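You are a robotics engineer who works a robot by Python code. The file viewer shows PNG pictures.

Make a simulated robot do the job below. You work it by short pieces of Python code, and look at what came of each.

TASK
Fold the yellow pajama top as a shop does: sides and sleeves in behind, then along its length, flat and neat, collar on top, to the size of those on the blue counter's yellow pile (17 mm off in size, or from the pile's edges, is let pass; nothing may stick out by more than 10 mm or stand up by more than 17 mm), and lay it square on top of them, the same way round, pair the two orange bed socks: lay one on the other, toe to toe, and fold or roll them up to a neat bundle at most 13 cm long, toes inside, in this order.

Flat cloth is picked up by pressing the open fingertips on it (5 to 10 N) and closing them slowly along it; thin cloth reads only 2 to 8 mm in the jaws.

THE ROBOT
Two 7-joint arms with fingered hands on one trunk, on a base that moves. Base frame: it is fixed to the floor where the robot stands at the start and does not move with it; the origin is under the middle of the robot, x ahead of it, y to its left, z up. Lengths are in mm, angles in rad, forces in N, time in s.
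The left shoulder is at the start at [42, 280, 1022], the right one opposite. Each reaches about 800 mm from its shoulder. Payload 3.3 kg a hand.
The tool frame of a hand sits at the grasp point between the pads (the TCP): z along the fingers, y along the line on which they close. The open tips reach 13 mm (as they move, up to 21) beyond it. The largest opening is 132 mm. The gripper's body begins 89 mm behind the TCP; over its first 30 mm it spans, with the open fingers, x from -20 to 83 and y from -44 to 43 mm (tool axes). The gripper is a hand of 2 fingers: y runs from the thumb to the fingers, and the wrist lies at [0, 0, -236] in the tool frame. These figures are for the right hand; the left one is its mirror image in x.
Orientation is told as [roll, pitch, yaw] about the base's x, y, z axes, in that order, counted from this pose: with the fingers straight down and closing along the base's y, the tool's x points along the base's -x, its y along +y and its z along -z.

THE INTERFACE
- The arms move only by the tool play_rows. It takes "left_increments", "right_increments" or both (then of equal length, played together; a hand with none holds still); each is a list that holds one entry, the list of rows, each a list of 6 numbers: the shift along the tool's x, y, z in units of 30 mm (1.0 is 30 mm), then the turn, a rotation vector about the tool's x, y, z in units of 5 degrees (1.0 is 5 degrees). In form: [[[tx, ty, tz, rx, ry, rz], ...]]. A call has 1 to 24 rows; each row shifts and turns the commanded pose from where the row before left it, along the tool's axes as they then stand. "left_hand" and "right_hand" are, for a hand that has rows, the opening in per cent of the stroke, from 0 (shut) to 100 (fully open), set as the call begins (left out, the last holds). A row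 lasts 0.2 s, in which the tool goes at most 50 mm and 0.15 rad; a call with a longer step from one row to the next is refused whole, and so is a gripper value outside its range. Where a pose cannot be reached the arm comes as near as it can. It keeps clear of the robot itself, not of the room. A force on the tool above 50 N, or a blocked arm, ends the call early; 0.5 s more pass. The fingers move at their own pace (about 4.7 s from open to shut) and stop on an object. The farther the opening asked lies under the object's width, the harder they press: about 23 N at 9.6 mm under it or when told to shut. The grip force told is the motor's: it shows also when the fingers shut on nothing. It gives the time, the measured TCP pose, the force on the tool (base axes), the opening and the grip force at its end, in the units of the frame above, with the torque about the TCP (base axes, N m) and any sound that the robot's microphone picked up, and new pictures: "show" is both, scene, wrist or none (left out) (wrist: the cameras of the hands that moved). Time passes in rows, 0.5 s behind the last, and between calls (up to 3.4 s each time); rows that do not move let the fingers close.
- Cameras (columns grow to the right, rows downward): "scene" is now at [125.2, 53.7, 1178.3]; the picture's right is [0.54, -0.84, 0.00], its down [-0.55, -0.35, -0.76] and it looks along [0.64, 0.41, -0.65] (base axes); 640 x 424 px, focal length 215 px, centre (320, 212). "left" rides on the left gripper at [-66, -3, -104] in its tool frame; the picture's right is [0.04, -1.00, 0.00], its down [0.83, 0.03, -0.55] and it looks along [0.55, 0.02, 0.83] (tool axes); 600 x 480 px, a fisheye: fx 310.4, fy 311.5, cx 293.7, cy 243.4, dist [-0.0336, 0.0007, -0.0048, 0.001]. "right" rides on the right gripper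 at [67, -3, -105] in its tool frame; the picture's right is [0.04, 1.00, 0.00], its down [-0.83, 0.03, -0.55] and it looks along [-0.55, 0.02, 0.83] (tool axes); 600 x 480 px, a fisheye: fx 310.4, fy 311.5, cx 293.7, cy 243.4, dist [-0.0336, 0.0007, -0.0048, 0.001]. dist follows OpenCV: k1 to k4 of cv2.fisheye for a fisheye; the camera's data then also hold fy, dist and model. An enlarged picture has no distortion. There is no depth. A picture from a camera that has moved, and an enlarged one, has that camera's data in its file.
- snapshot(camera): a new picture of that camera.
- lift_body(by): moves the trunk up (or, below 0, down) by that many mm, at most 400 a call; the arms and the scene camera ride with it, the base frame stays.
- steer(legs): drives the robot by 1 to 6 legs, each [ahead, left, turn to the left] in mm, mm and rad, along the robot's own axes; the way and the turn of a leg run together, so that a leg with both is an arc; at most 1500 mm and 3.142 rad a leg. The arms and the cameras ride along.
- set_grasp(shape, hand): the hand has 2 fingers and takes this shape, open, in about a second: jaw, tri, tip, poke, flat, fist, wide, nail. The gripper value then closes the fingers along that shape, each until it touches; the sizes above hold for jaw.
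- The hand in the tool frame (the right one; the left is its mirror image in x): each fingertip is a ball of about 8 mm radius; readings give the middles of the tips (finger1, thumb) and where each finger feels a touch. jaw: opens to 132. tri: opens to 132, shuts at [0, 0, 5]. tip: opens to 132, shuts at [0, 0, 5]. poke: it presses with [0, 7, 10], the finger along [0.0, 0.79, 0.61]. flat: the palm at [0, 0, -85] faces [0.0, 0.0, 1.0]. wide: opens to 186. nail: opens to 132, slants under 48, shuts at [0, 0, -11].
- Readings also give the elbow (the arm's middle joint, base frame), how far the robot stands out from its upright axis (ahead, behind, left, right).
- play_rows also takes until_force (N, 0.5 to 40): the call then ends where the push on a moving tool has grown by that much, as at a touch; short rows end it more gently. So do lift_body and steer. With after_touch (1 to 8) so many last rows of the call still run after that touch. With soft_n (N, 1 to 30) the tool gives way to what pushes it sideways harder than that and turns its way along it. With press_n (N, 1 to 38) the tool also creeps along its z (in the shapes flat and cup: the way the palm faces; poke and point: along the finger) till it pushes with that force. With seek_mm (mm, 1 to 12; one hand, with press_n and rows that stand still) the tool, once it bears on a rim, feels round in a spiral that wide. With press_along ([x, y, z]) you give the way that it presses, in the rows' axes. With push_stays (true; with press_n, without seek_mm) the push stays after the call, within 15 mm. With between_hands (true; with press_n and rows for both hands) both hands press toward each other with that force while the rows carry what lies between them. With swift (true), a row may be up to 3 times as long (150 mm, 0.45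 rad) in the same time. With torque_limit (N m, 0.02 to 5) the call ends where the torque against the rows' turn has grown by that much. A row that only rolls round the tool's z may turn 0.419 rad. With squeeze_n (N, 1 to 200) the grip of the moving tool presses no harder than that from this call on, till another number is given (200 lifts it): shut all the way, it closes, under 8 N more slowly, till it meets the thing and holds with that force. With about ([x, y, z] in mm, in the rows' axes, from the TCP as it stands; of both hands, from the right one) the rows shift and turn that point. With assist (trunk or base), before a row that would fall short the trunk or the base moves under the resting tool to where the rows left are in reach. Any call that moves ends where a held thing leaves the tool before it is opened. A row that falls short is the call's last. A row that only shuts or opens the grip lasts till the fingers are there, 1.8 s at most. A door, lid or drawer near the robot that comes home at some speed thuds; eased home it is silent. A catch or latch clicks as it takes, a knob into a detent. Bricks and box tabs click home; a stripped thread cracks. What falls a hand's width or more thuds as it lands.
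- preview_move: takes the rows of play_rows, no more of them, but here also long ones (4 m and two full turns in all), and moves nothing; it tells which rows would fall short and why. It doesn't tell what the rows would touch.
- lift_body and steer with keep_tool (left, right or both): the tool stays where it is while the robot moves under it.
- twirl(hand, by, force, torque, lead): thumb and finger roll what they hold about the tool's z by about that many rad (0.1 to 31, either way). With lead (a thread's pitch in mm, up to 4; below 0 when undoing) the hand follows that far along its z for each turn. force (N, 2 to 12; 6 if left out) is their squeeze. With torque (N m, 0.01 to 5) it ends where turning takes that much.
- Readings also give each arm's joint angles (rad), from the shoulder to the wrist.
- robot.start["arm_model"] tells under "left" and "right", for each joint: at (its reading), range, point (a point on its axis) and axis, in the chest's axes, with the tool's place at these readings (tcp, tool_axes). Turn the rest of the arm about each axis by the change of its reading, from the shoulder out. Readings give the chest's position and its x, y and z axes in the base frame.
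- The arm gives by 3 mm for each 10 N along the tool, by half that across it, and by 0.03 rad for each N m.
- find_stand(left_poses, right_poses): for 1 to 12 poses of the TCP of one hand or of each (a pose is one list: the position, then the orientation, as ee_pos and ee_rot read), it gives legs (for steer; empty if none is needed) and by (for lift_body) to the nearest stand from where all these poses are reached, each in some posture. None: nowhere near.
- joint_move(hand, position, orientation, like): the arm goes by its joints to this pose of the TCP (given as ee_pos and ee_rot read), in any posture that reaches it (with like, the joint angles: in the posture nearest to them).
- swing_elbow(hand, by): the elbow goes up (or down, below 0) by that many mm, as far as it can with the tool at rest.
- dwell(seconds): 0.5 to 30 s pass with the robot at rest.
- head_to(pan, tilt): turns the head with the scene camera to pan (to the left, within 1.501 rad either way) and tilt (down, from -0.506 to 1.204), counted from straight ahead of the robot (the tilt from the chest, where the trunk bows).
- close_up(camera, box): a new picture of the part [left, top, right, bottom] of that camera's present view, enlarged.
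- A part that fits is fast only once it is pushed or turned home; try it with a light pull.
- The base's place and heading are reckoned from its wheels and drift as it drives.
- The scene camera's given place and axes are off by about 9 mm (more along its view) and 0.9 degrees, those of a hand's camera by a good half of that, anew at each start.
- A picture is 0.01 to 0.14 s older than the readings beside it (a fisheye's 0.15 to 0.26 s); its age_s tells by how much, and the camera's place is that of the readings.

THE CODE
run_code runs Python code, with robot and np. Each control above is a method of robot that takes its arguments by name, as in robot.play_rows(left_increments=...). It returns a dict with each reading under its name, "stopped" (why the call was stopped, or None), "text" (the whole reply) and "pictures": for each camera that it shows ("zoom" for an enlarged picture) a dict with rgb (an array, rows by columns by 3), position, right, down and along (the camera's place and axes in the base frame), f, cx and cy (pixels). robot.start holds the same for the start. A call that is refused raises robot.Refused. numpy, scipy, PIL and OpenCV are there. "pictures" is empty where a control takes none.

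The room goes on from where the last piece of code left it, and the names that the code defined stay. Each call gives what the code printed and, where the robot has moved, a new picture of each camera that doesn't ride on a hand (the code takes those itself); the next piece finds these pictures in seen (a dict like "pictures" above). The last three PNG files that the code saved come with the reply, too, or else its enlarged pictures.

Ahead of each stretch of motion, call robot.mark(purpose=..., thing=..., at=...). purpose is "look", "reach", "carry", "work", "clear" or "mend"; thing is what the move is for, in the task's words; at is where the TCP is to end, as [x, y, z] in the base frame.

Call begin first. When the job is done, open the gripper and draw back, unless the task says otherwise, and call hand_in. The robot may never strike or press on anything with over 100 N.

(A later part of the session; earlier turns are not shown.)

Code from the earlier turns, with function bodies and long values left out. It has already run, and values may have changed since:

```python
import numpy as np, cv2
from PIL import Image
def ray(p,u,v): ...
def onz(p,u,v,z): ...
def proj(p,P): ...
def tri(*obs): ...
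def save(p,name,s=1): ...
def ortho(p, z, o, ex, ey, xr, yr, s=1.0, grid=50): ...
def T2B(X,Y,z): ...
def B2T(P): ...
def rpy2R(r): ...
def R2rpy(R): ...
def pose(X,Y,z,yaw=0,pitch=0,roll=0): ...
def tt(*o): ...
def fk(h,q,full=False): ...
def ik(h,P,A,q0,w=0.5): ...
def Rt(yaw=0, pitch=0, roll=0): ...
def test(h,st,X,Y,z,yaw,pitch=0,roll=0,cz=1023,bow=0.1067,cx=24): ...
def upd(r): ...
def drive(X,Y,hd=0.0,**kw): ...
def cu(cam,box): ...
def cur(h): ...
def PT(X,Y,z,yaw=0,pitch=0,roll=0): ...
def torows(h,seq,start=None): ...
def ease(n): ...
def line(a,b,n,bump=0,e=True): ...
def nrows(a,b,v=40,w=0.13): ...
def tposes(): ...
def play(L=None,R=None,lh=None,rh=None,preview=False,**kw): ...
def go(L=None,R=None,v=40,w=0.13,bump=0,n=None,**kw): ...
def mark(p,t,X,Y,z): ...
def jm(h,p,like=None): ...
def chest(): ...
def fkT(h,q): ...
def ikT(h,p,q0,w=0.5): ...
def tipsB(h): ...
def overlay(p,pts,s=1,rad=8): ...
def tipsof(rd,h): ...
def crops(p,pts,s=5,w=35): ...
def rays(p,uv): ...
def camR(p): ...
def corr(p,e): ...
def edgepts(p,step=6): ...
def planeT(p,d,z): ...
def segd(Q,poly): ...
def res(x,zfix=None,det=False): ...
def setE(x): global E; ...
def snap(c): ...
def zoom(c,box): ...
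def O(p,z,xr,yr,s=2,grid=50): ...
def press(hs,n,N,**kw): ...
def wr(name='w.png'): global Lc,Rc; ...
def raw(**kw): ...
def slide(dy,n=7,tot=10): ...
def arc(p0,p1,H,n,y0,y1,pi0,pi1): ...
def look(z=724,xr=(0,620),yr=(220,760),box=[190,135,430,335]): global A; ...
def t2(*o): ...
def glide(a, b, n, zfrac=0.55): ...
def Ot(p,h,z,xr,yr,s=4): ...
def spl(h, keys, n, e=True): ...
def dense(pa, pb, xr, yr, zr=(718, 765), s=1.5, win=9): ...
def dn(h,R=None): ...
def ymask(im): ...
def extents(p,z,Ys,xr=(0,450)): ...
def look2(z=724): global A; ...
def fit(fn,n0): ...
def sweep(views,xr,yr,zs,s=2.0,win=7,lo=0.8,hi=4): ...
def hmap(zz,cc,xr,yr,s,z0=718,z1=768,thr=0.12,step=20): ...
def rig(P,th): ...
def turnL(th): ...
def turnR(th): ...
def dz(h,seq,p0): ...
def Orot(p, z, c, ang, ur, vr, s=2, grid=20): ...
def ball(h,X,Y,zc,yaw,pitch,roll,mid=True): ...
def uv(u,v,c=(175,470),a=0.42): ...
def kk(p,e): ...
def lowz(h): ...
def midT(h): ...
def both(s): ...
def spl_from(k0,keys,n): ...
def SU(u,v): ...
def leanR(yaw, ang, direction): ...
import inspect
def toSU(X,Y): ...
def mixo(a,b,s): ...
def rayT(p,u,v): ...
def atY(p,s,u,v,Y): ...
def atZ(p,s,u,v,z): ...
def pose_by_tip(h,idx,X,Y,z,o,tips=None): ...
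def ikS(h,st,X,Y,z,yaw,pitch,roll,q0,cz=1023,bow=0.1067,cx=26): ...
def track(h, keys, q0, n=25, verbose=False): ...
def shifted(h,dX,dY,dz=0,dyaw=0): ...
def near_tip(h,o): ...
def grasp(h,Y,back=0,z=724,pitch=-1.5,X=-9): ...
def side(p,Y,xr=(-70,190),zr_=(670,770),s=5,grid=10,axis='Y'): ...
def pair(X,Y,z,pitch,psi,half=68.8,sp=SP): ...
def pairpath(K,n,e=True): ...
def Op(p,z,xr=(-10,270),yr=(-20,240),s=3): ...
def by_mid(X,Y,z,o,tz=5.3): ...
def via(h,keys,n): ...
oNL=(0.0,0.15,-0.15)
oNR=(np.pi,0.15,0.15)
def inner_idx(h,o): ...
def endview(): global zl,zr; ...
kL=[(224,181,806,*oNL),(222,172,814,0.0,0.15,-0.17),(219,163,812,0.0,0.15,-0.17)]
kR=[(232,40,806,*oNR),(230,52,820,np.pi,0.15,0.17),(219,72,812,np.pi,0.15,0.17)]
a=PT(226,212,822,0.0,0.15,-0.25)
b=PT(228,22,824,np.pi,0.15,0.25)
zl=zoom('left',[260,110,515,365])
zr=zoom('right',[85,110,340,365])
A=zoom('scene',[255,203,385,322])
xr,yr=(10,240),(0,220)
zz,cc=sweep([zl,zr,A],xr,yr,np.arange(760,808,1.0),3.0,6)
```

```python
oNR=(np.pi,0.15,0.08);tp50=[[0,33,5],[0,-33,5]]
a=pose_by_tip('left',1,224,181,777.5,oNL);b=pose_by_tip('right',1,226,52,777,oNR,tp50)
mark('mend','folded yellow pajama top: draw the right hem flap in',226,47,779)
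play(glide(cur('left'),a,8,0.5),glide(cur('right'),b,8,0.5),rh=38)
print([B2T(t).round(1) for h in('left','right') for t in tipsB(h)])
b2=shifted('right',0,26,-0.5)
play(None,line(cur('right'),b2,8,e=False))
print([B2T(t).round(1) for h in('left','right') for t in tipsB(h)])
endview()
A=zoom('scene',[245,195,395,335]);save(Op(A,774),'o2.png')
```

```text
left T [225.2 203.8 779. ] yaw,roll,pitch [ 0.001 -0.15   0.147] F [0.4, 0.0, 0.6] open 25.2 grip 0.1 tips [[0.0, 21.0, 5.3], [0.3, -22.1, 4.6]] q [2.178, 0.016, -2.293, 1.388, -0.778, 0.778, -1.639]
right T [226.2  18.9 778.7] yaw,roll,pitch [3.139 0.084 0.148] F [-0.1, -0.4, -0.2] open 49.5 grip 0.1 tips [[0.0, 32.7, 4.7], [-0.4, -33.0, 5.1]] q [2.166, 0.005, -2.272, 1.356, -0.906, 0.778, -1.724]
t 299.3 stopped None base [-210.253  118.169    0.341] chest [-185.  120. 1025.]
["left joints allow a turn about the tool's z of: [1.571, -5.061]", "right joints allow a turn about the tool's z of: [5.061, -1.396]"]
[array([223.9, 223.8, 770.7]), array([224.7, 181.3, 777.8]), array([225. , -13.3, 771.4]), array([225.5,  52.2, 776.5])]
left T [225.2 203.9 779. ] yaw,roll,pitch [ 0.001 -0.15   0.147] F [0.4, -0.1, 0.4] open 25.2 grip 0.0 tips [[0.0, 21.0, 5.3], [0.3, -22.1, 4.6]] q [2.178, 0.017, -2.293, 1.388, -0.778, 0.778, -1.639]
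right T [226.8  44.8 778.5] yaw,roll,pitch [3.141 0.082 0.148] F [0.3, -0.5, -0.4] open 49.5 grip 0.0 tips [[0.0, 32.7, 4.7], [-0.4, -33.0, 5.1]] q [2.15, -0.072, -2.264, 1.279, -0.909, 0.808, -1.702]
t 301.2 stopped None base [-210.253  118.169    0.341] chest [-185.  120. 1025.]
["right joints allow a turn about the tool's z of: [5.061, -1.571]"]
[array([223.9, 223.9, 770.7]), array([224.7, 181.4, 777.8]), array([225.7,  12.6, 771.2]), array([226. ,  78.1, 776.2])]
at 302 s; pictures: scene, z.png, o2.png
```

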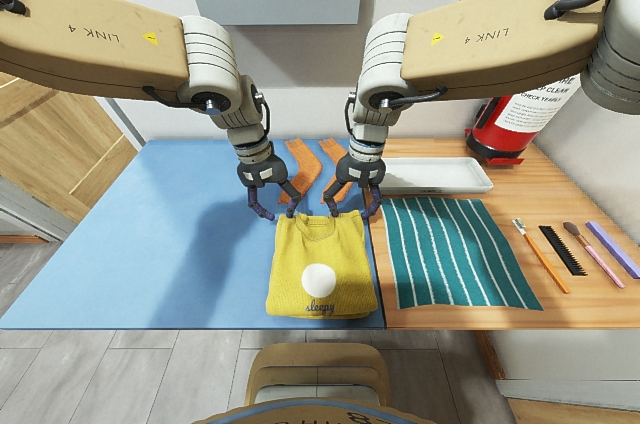

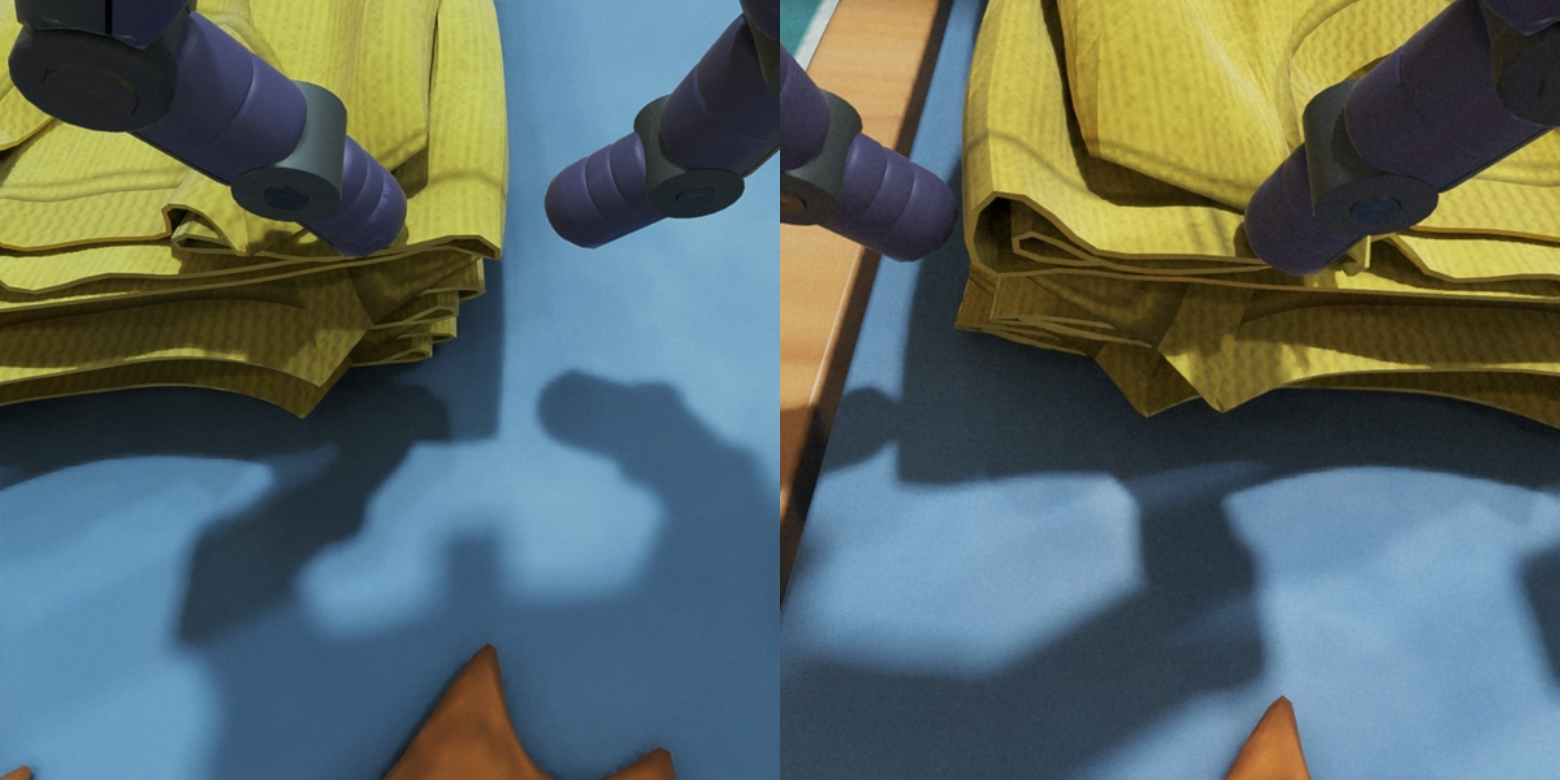

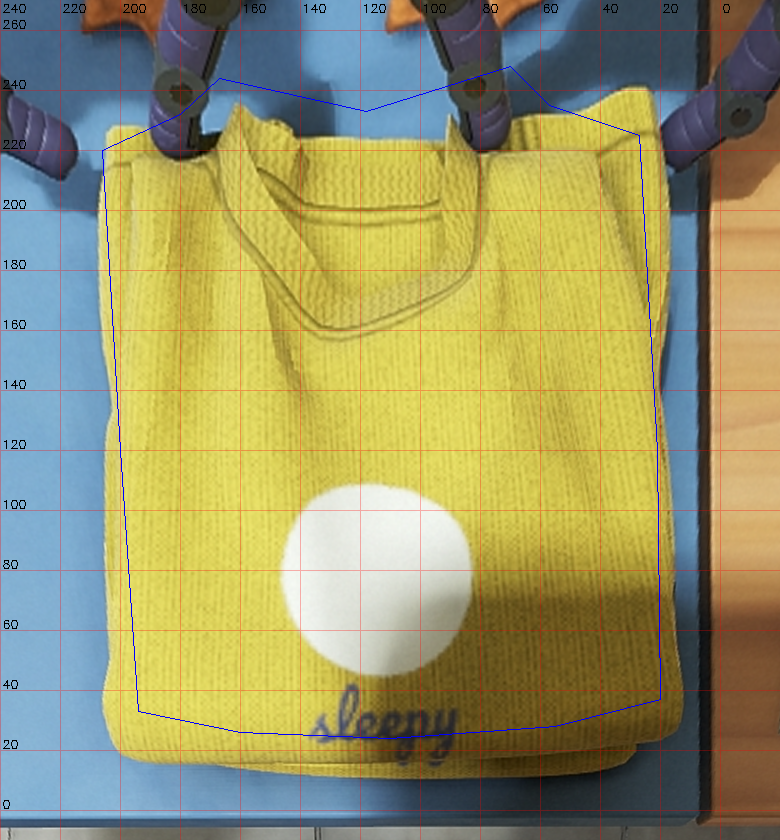

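```python
b1=shifted('right',-2,0,-2);b2=shifted('right',-2,9,-2.5)
play(None,[b1,b1]+line(b1,b2,3,e=False))
print([B2T(t).round(1) for h in('left','right') for t in tipsB(h)])
endview()
```

```text
left T [225.2 203.9 779.1] yaw,roll,pitch [ 0.001 -0.15   0.147] F [0.3, 0.0, 0.3] open 25.2 grip 0.0 tips [[0.0, 21.0, 5.3], [0.3, -22.1, 4.6]] q [2.178, 0.017, -2.293, 1.388, -0.778, 0.778, -1.639]
right T [224.1  53.5 776.4] yaw,roll,pitch [3.14  0.084 0.148] F [0.4, -0.7, -0.1] open 49.5 grip 0.1 tips [[0.0, 32.7, 4.7], [-0.4, -33.0, 5.1]] q [2.143, -0.091, -2.255, 1.272, -0.909, 0.805, -1.686]
t 306.8 stopped None base [-210.253  118.169    0.341] chest [-185.  120. 1025.]
["right joints allow a turn about the tool's z of: [5.061, -1.571]"]
[array([223.9, 223.9, 770.8]), array([224.7, 181.4, 777.9]), array([223. ,  21.3, 769.1]), array([223.4,  86.8, 774.2])]
at 307 s; pictures: scene, z.png
```

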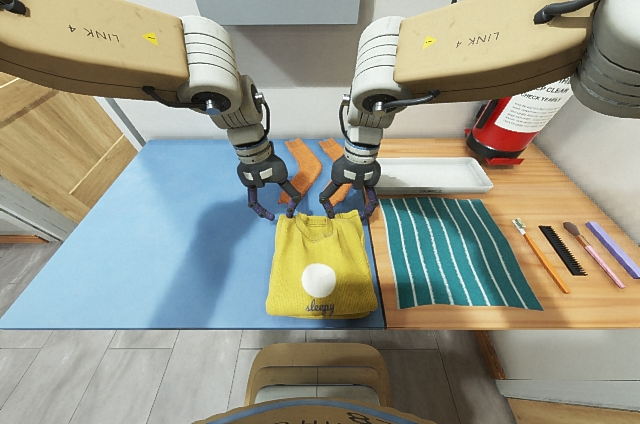

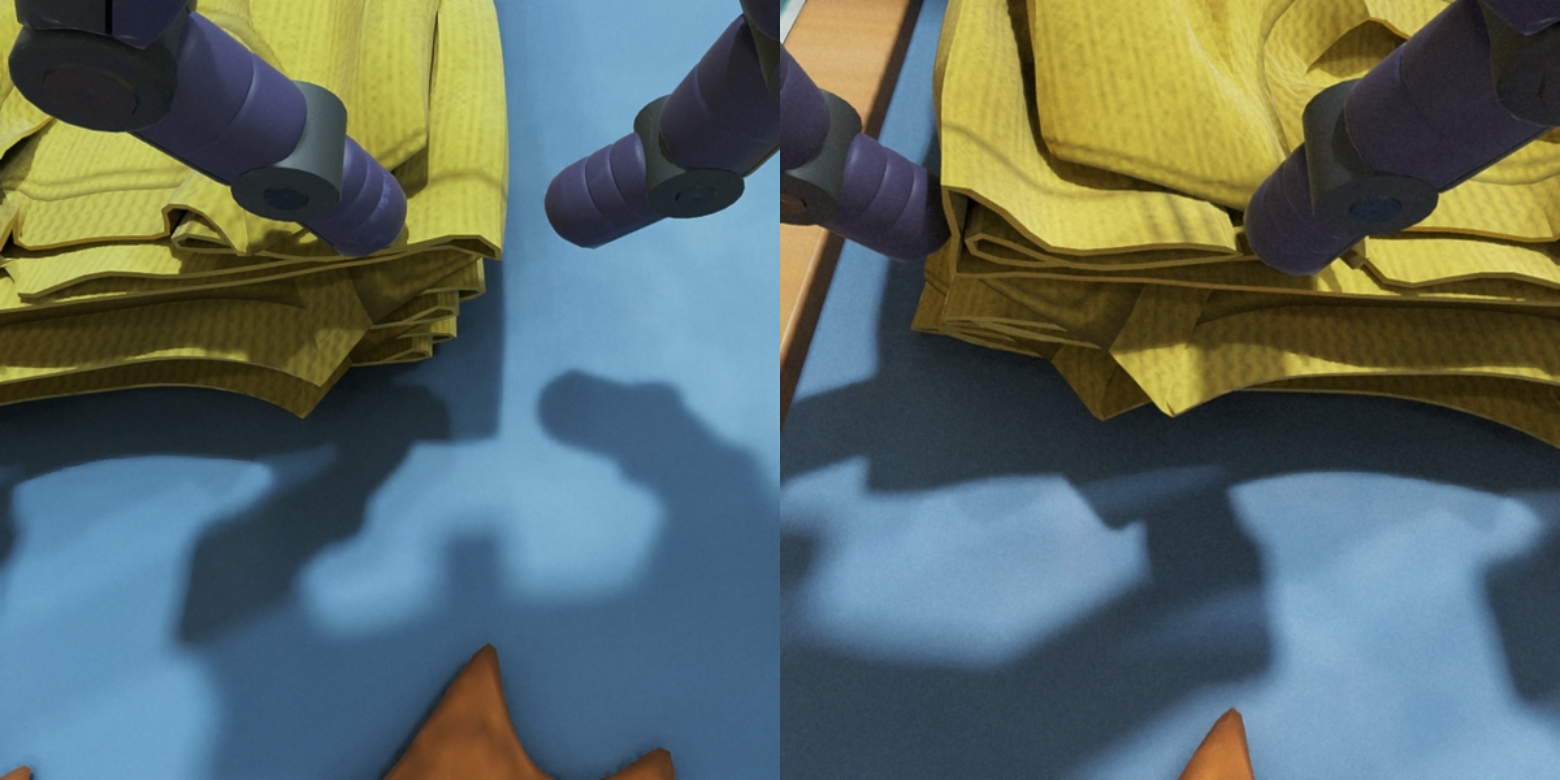

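```python
mark('mend','yellow pajama top: refold it narrower',198,186,790)
kL=[(226,207,797,0.05,0.15,-0.17,0.14),(220,222,835,1.2,0.1,-0.3,0.45),(200,205,838,2.6,0.03,-0.35,0.8),(195,192,826,np.pi,0,-0.35,1)]
kR=[(227,42,795,np.pi-0.05,0.15,0.1,0.14),(220,15,835,np.pi-1.2,0.1,0.3,0.45),(200,30,838,np.pi-2.6,0.03,0.35,0.8),(195,44,826,0,0,0.35,1)]
Ls,Rs=spl('left',kL,20),spl('right',kR,20)
rows=np.array(torows('left',Ls));print(np.linalg.norm(rows[:,3:],axis=1).max()*np.radians(5))
r=play(Ls,Rs,preview=True)
```

```text
0.298674456746021
every row is in reach
left fingertips at the last pose, as now bent (base frame): [[542.0, 254.0, 828.0], [528.0, 292.0, 813.0]]
right fingertips at the last pose, as now bent (base frame): [[574.0, 165.0, 832.0], [594.0, 106.0, 810.0]]
at 307 s; pictures: scene
```

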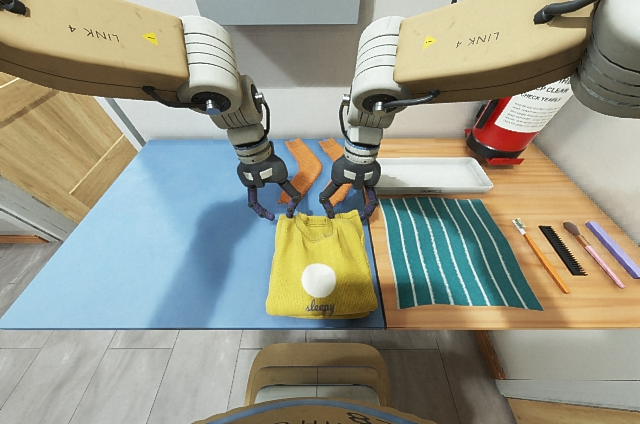

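```python
play(Ls[:4],Rs[:4],swift=True)
play(Ls[4:],Rs[4:],rh=19,swift=True)
wr()
zl=zoom('left',[190,90,420,300]);zr=zoom('right',[180,90,410,300])
save(np.hstack([cv2.resize(np.ascontiguousarray(zl['rgb']),(780,780)),cv2.resize(np.ascontiguousarray(zr['rgb']),(780,780))]),'z.png')
A=zoom('scene',[245,195,395,335]);save(Op(A,788),'o2.png')
```

```text
left T [225.2 207.1 796.8] yaw,roll,pitch [ 0.052 -0.169  0.152] F [0.3, -0.2, -0.2] open 25.2 grip 0.0 tips [[0.0, 21.0, 5.3], [0.3, -22.1, 4.6]] q [2.208, 0.045, -2.274, 1.393, -0.799, 0.81, -1.606]
right T [227.7  41.8 795.1] yaw,roll,pitch [3.092 0.093 0.155] F [0.3, -0.4, -0.3] open 50.4 grip 0.0 tips [[0.0, 32.7, 4.7], [-0.4, -34.7, 5.2]] q [2.178, -0.058, -2.253, 1.272, -0.934, 0.846, -1.677]
t 308.1 stopped None base [-210.253  118.169    0.341] chest [-185.  120. 1025.]
["left joints allow a turn about the tool's z of: [1.571, -4.887]", "right joints allow a turn about the tool's z of: [4.887, -1.571]"]
left T [195.2 192.6 826.4] yaw,roll,pitch [-3.135e+00 -3.520e-01 -2.000e-03] F [0.0, 0.4, 0.0] open 25.2 grip 0.1 tips [[0.0, 21.0, 5.3], [0.3, -22.1, 4.6]] q [1.974, 0.382, -1.625, 1.749, -1.213, 0.333, 1.473]
right T [194.7  43.7 826.1] yaw,roll,pitch [-0.002  0.353 -0.003] F [0.3, -0.3, 0.1] open 23.7 grip 0.1 tips [[0.4, 19.9, 4.3], [0.0, -20.4, 5.0]] q [1.981, 0.396, -1.635, 1.761, -1.204, 0.337, 1.473]
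t 311.8 stopped None base [-210.253  118.169    0.341] chest [-186.  120. 1024.]
["left joints allow a turn about the tool's z of: [4.712, -1.571]", "right joints allow a turn about the tool's z of: [1.571, -4.712]"]
at 312 s; pictures: scene, w.png, z.png, o2.png
```

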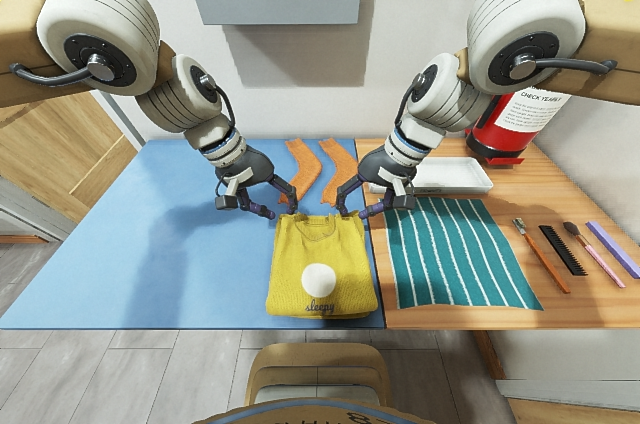

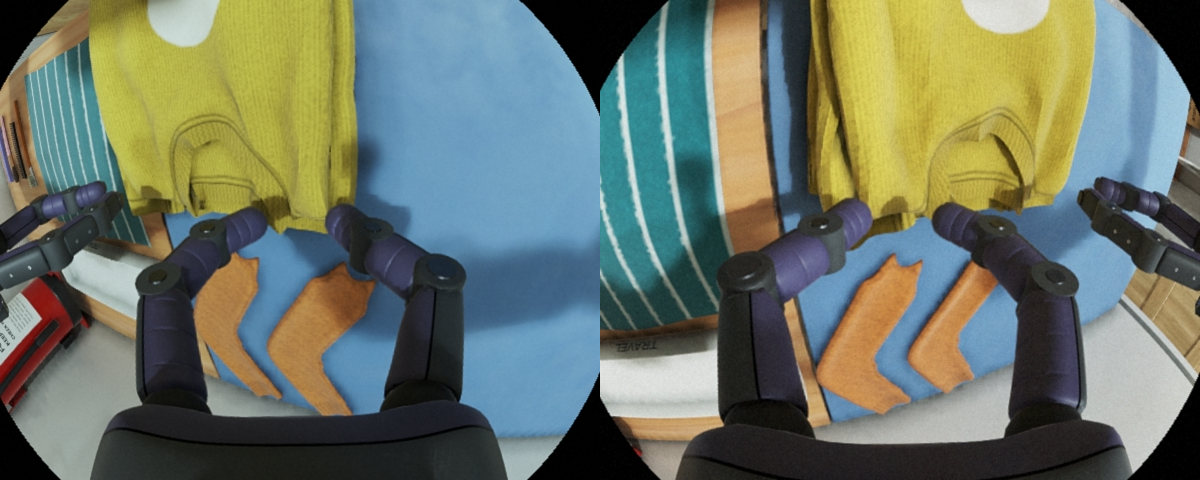

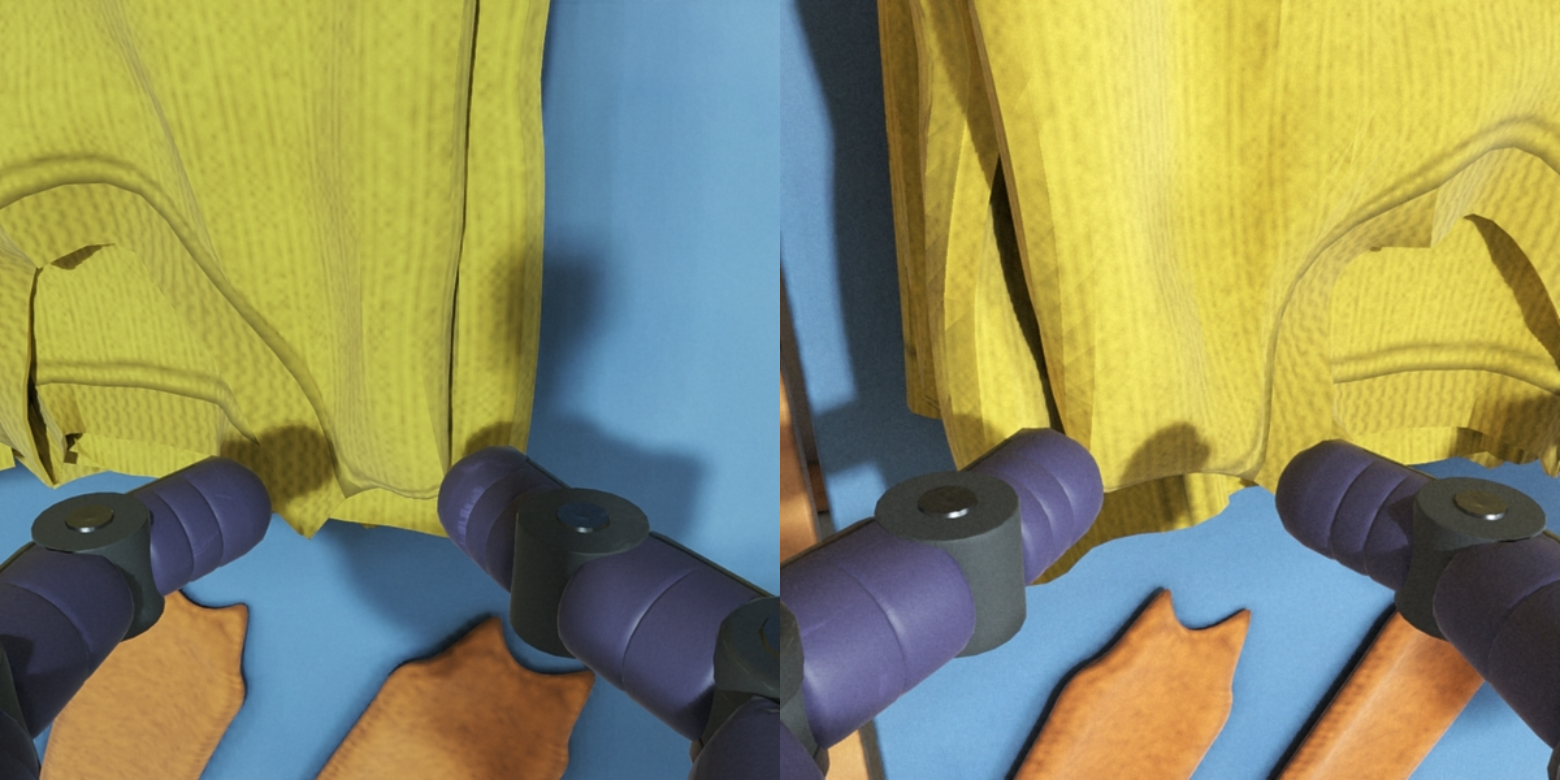

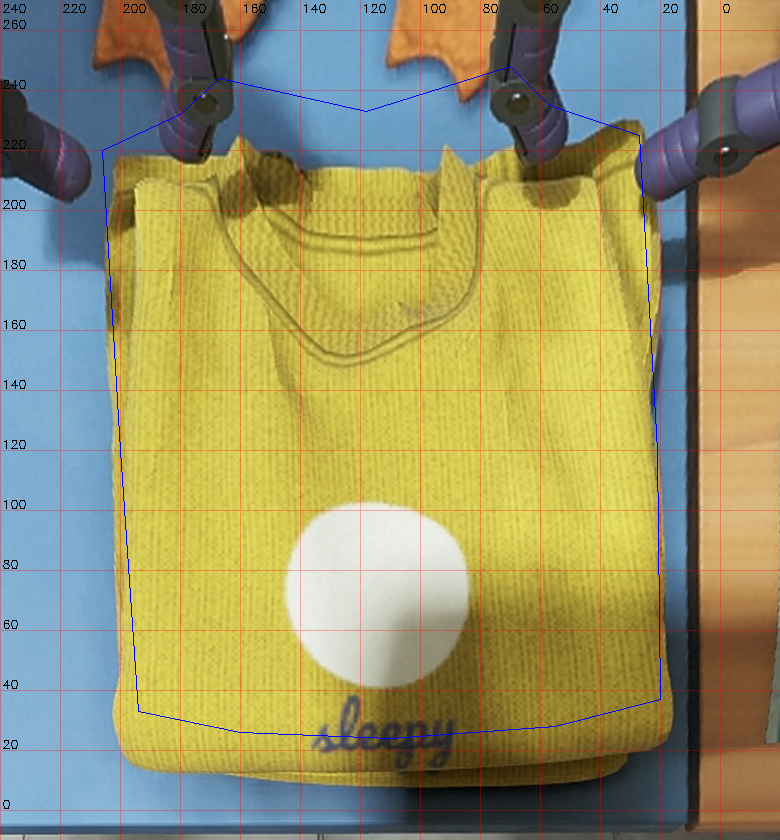

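```python
import inspect
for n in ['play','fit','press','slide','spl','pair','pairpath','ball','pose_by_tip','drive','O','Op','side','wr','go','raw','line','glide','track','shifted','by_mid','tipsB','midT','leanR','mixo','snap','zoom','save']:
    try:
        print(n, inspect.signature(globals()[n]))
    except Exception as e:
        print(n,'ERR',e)
print(tposes())
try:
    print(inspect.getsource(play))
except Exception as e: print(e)
p=zoom('scene',[245,195,395,335])
print(type(p))
```

```text
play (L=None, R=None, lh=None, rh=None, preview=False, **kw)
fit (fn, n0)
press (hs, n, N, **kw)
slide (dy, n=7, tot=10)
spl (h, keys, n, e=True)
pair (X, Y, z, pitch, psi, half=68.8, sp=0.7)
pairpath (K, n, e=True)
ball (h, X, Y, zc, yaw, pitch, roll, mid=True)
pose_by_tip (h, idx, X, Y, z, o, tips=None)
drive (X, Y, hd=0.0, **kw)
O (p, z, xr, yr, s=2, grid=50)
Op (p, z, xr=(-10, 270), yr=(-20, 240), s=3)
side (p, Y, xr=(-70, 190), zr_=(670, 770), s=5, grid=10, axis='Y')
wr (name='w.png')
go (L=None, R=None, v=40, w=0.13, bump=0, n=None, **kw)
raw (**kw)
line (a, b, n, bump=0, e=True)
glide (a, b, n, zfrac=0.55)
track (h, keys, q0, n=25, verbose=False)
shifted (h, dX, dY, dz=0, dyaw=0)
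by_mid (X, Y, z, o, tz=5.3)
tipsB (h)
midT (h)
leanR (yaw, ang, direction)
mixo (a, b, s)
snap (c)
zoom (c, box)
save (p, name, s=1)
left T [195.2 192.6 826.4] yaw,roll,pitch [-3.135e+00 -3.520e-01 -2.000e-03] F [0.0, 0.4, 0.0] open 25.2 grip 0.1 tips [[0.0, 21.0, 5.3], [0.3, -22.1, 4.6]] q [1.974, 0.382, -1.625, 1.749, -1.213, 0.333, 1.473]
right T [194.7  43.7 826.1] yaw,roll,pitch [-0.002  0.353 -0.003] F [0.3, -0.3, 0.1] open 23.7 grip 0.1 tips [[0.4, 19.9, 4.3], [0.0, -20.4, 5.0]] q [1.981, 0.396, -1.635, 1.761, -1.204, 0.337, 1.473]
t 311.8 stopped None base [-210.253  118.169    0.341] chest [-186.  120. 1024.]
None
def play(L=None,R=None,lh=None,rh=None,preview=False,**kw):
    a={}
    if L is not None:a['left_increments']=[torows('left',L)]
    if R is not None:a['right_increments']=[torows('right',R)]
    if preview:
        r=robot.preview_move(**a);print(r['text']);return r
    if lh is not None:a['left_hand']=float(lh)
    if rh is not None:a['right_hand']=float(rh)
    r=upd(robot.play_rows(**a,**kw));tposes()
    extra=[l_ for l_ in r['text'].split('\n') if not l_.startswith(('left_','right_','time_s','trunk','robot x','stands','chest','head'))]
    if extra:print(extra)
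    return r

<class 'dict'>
at 312 s; pictures: 643_zoom.png
```

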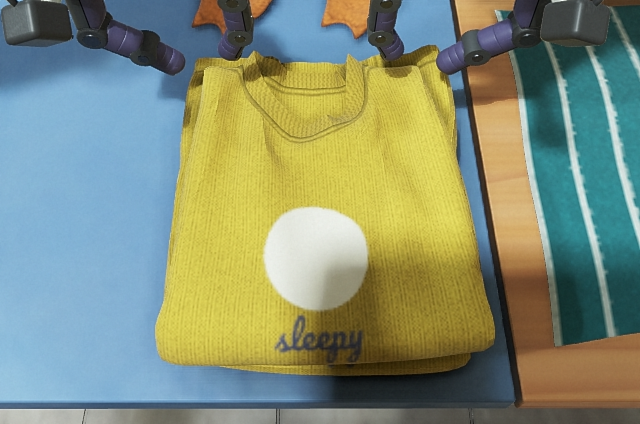

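```python
p=zoom('scene',[245,195,395,335])
save(Op(p,785),'a.png')
wr('w.png')
s0=snap('scene');save(s0,'s.png',2)
```

```text
at 312 s; pictures: a.png, w.png, s.png
```

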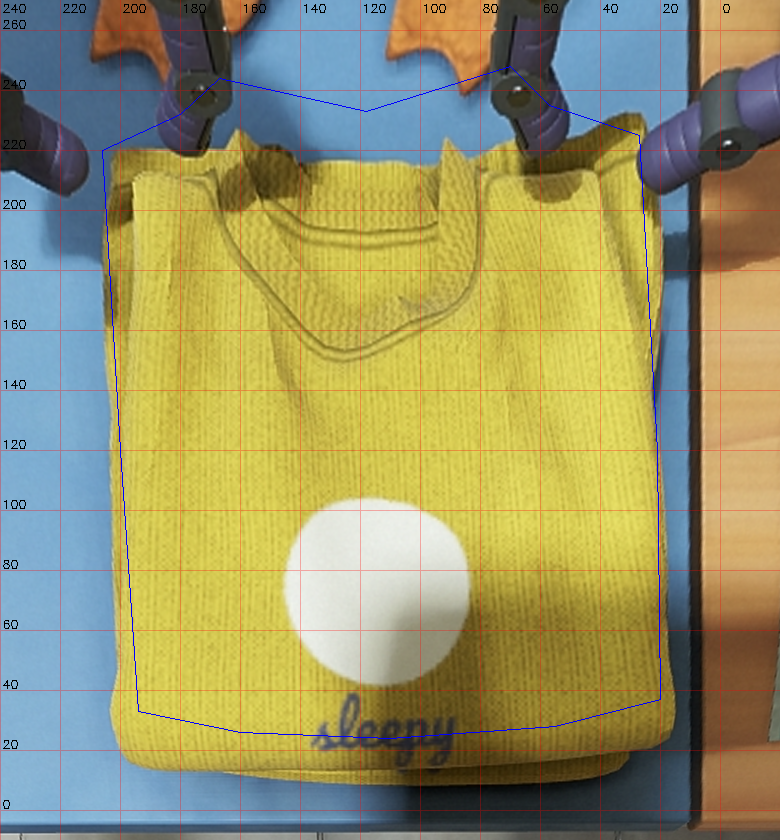

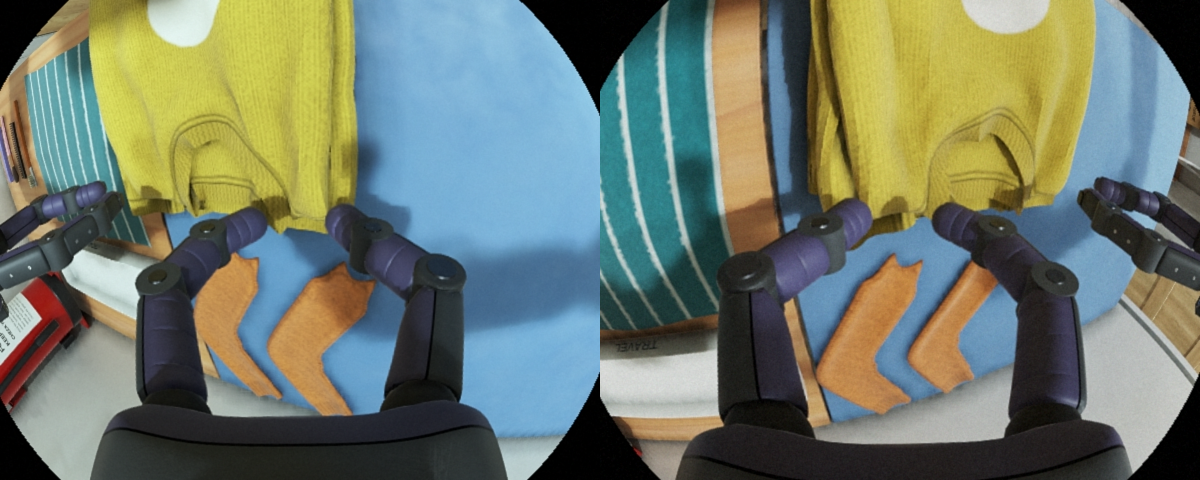

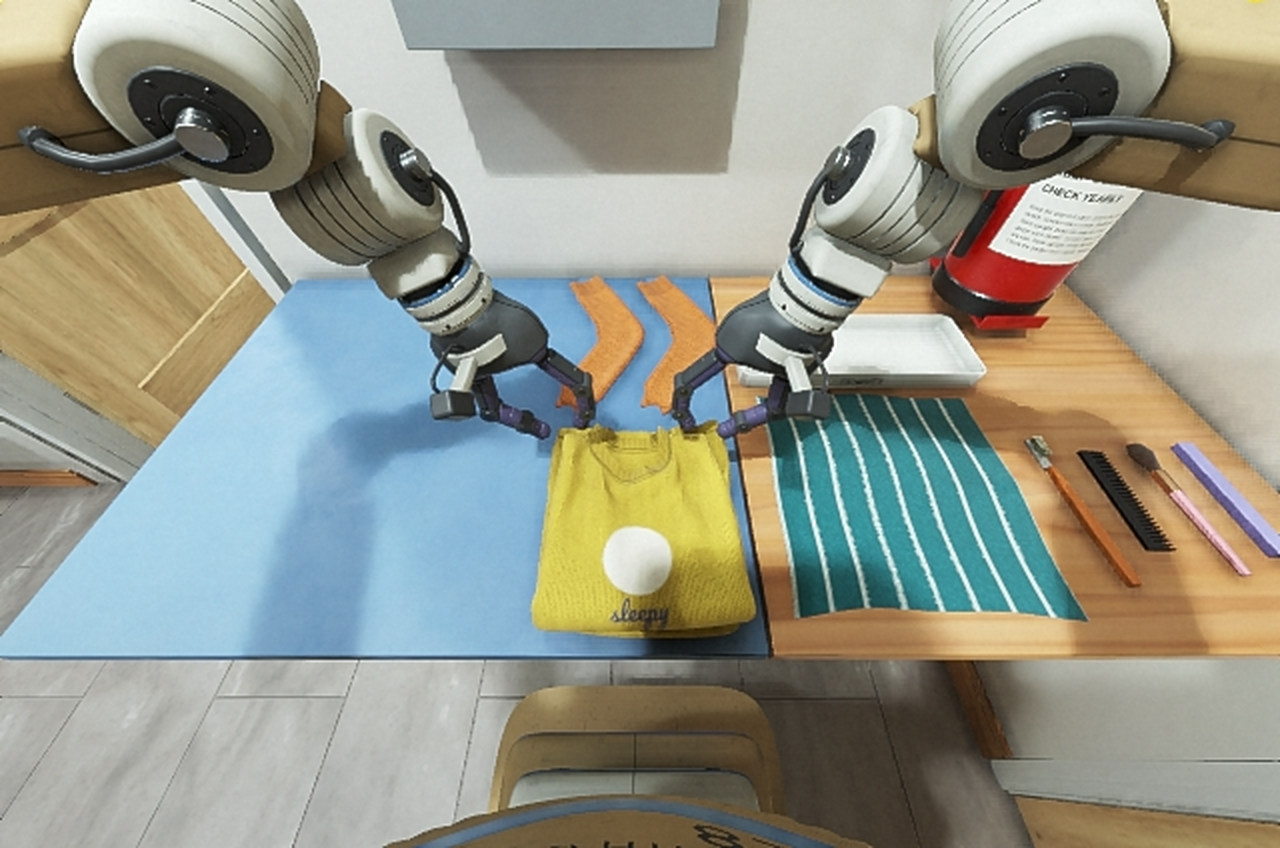

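```python
import os,glob
fs=sorted(glob.glob('pics/*'),key=os.path.getmtime);print(len(fs));print([os.path.basename(f) for f in fs if 'scene' in f or 'zoom' in f][:400])
```

```text
950
['001_scene.png', '404_zoom.png', '482_zoom.json', '374_scene.json', '252_zoom.png', '316_zoom.json', '534_zoom.png', '484_zoom.json', '479_scene.png', '475_zoom.png', '416_zoom.json', '528_zoom.png', '607_zoom.png', '184_zoom.png', '588_zoom.json', '178_zoom.json', '485_zoom.png', '101_zoom.json', '604_zoom.png', '248_scene.png', '007_zoom.json', '285_zoom.png', '103_zoom.png', '411_scene.json', '065_scene.json', '350_zoom.json', '301_scene.json', '622_zoom.json', '331_scene.png', '287_scene.png', '380_zoom.png', '070_zoom.json', '092_scene.png', '460_zoom.png', '446_scene.png', '300_zoom.png', '436_zoom.png', '569_zoom.json', '104_zoom.png', '599_zoom.png', '102_scene.png', '476_scene.png', '124_scene.json', '634_scene.json', '117_zoom.json', '329_zoom.json', '121_zoom.json', '554_zoom.png', '370_zoom.png', '142_zoom.png', '109_scene.png', '593_zoom.json', '175_zoom.json', '379_zoom.json', '226_zoom.png', '083_zoom.png', '580_scene.png', '398_scene.json', '344_zoom.json', '283_zoom.json', '103_zoom.json', '317_zoom.json', '420_zoom.json', '483_scene.json', '246_zoom.json', '592_zoom.png', '148_zoom.png', '264_zoom.png', '013_zoom.json', '302_zoom.png', '432_scene.json', '057_zoom.png', '263_scene.json', '393_scene.json', '546_scene.png', '383_zoom.png', '101_zoom.png', '451_zoom.json', '108_zoom.json', '133_zoom.png', '309_zoom.json', '494_scene.png', '419_zoom.png', '626_zoom.png', '163_zoom.png', '156_zoom.json', '070_zoom.png', '231_zoom.json', '134_zoom.png', '119_zoom.json', '107_zoom.json', '560_scene.png', '405_zoom.png', '552_scene.png', '341_zoom.json', '000_scene.png', '133_zoom.json',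 '379_zoom.png', '589_zoom.json', '465_zoom.png', '152_zoom.png', '226_zoom.json', '042_scene.png', '240_zoom.png', '416_zoom.png', '621_zoom.png', '628_scene.png', '430_zoom.json', '632_scene.png', '628_scene.json', '317_zoom.png', '179_scene.json', '403_scene.png', '017_scene.json', '514_scene.json', '005_zoom.png', '051_scene.json', '516_scene.png', '082_zoom.json', '340_zoom.png', '031_scene.json', '365_zoom.png', '434_zoom.json', '285_zoom.json', '574_zoom.json', '113_zoom.json', '148_zoom.json', '141_zoom.png', '076_scene.json', '375_zoom.json', '253_zoom.json', '381_scene.json', '091_zoom.png', '246_zoom.png', '340_zoom.json', '261_zoom.json', '039_scene.png', '156_zoom.png', '453_zoom.json', '201_zoom.png', '302_zoom.json', '486_zoom.json', '437_scene.png', '071_zoom.json', '595_scene.json', '262_zoom.json', '602_zoom.png', '164_scene.json', '295_scene.json', '191_zoom.png', '199_scene.png', '213_zoom.json', '192_zoom.json', '056_scene.png', '015_zoom.json', '273_zoom.json', '071_zoom.png', '554_zoom.json', '631_zoom.json', '630_zoom.json', '102_scene.json', '586_zoom.json', '164_scene.png', '243_zoom.json', '247_zoom.png', '375_zoom.png', '200_zoom.png', '367_scene.png', '642_scene.png', '234_scene.json', '262_zoom.png', '273_zoom.png', '339_scene.json', '471_scene.png', '402_zoom.png', '150_scene.json', '644_zoom.json', '167_zoom.png', '546_scene.json', '451_zoom.png', '362_scene.json', '002_zoom.json', '627_zoom.png', '085_zoom.json', '060_zoom.json', '184_zoom.json', '380_zoom.json', '440_zoom.png', '615_scene.json', '603_zoom.json', '454_zoom.json', '642_scene.json', '000_scene.json', '555_zoom.json', '479_scene.json', '132_zoom.json', '602_zoom.json', '255_scene.json', '254_zoom.png', '270_scene.json', '356_scene.png', '203_scene.json', '170_zoom.json', '397_zoom.json',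 '643_zoom.png', '347_scene.png', '383_zoom.json', '405_zoom.json', '135_zoom.png', '143_scene.png', '175_zoom.png', '437_scene.json', '612_zoom.png', '025_scene.json', '429_zoom.json', '039_scene.json', '540_zoom.json', '630_zoom.png', '367_scene.json', '386_scene.png', '640_zoom.json', '496_zoom.json', '370_zoom.json', '309_zoom.png', '597_zoom.json', '353_scene.png', '466_scene.png', '363_zoom.json', '381_scene.png', '641_zoom.json', '108_zoom.png', '191_zoom.json', '078_zoom.json', '634_scene.png', '613_zoom.png', '470_zoom.png', '105_zoom.json', '150_scene.png', '229_scene.png', '595_scene.png', '282_scene.json', '455_zoom.png', '585_scene.png', '007_zoom.png', '185_zoom.json', '324_scene.png', '048_scene.png', '282_scene.png', '157_scene.json', '425_zoom.png', '026_scene.png', '412_zoom.json', '605_scene.json', '034_scene.png', '016_scene.png', '329_zoom.png', '014_zoom.json', '107_zoom.png', '239_zoom.png', '331_scene.json', '501_zoom.png', '284_zoom.png', '160_zoom.png', '392_zoom.png', '461_scene.png', '466_scene.json', '312_zoom.json', '579_zoom.json', '632_scene.json', '569_zoom.png', '529_scene.png', '279_zoom.json', '553_zoom.png', '604_zoom.json', '639_zoom.png', '193_scene.json', '141_zoom.json', '300_zoom.json', '310_scene.json', '192_zoom.png', '436_zoom.json', '297_zoom.png', '109_scene.json', '261_zoom.png', '333_scene.json', '016_scene.json', '135_zoom.json', '287_scene.json', '509_scene.json', '359_zoom.png', '600_scene.json', '377_zoom.png', '084_zoom.json', '118_zoom.png', '426_scene.json', '026_scene.json', '541_scene.png', '201_zoom.json', '208_scene.json', '420_zoom.png', '142_zoom.json', '312_zoom.png', '589_zoom.png', '519_zoom.json', '598_zoom.png', '051_scene.png', '083_zoom.json', '460_zoom.json', '585_scene.json', '333_scene.png', '255_scene.png',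 '014_zoom.png', '342_zoom.png', '060_zoom.png', '065_scene.png', '130_scene.json', '208_scene.png', '565_scene.png', '096_scene.png', '155_zoom.json', '364_zoom.json', '501_zoom.json', '121_zoom.png', '470_zoom.json', '017_scene.png', '385_zoom.png', '127_zoom.png', '339_scene.png', '297_zoom.json', '631_zoom.png', '127_zoom.json', '514_scene.png', '084_zoom.png', '610_scene.json', '523_zoom.png', '098_zoom.png', '388_scene.json', '506_zoom.png', '362_scene.png', '495_zoom.json', '613_zoom.json', '579_zoom.png', '488_scene.png', '342_zoom.json', '619_scene.json', '310_scene.png', '020_zoom.png', '223_scene.png', '417_scene.json', '347_scene.json', '419_zoom.json', '410_zoom.json', '594_zoom.json', '057_zoom.json', '350_zoom.png', '069_scene.json', '295_scene.png', '116_scene.png', '195_zoom.json', '171_scene.png', '130_scene.png', '493_zoom.json', '641_zoom.png', '570_scene.png', '417_scene.png', '163_zoom.json', '647_scene.png', '580_scene.json', '059_zoom.png', '241_scene.json', '639_zoom.json', '418_zoom.png', '229_scene.json', '426_scene.png', '612_zoom.json', '465_zoom.json', '254_zoom.json', '211_scene.json', '593_zoom.png', '248_scene.json', '493_zoom.png', '356_scene.json', '565_scene.json', '423_zoom.png', '136_zoom.json', '253_zoom.png', '292_scene.png', '094_zoom.png', '028_scene.json', '283_zoom.png', '507_scene.json', '234_scene.png', '403_scene.json', '553_zoom.json', '315_zoom.png', '359_zoom.json', '157_scene.png', '513_zoom.json', '534_zoom.json', '432_scene.png']
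at 312 s; pictures: none, as the robot has not moved
```

```python
fs=sorted(glob.glob('pics/*_scene.png'))
print([os.path.basename(f)[:3] for f in fs])
def sheet(fl,name,cols=5,w=400,crop=None):
    ims=[]
    for f in fl:
        im=np.array(Image.open(f).convert('RGB'))
        if crop: im=im[crop[1]:crop[3],crop[0]:crop[2]]
        im=cv2.resize(im,(w,int(w*0.66)));cv2.putText(im,os.path.basename(f)[:3],(4,18),0,0.6,(255,0,0),2);ims.append(im)
    while len(ims)%cols:ims.append(ims[0]*0)
    save(np.vstack([np.hstack(ims[i:i+cols]) for i in range(0,len(ims),cols)]),name)
sheet(fs[10:70:2],'a.png',crop=[130,110,510,360])
sheet(fs[70::2],'b.png',crop=[130,110,510,360])
```

```text
['000', '001', '012', '016', '017', '018', '025', '026', '028', '031', '034', '039', '042', '048', '051', '056', '058', '065', '069', '076', '081', '092', '096', '102', '109', '116', '124', '130', '143', '150', '157', '164', '171', '179', '186', '193', '199', '203', '208', '211', '217', '223', '229', '234', '241', '248', '255', '263', '270', '276', '282', '287', '292', '295', '301', '310', '318', '324', '331', '333', '339', '347', '353', '356', '362', '367', '374', '381', '386', '388', '393', '398', '399', '403', '411', '417', '426', '432', '437', '446', '452', '461', '466', '471', '476', '479', '483', '488', '494', '502', '507', '509', '514', '516', '520', '529', '535', '541', '546', '552', '560', '565', '570', '575', '580', '585', '595', '600', '605', '610', '615', '619', '628', '632', '634', '642', '647']
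at 312 s; pictures: a.png, b.png
```

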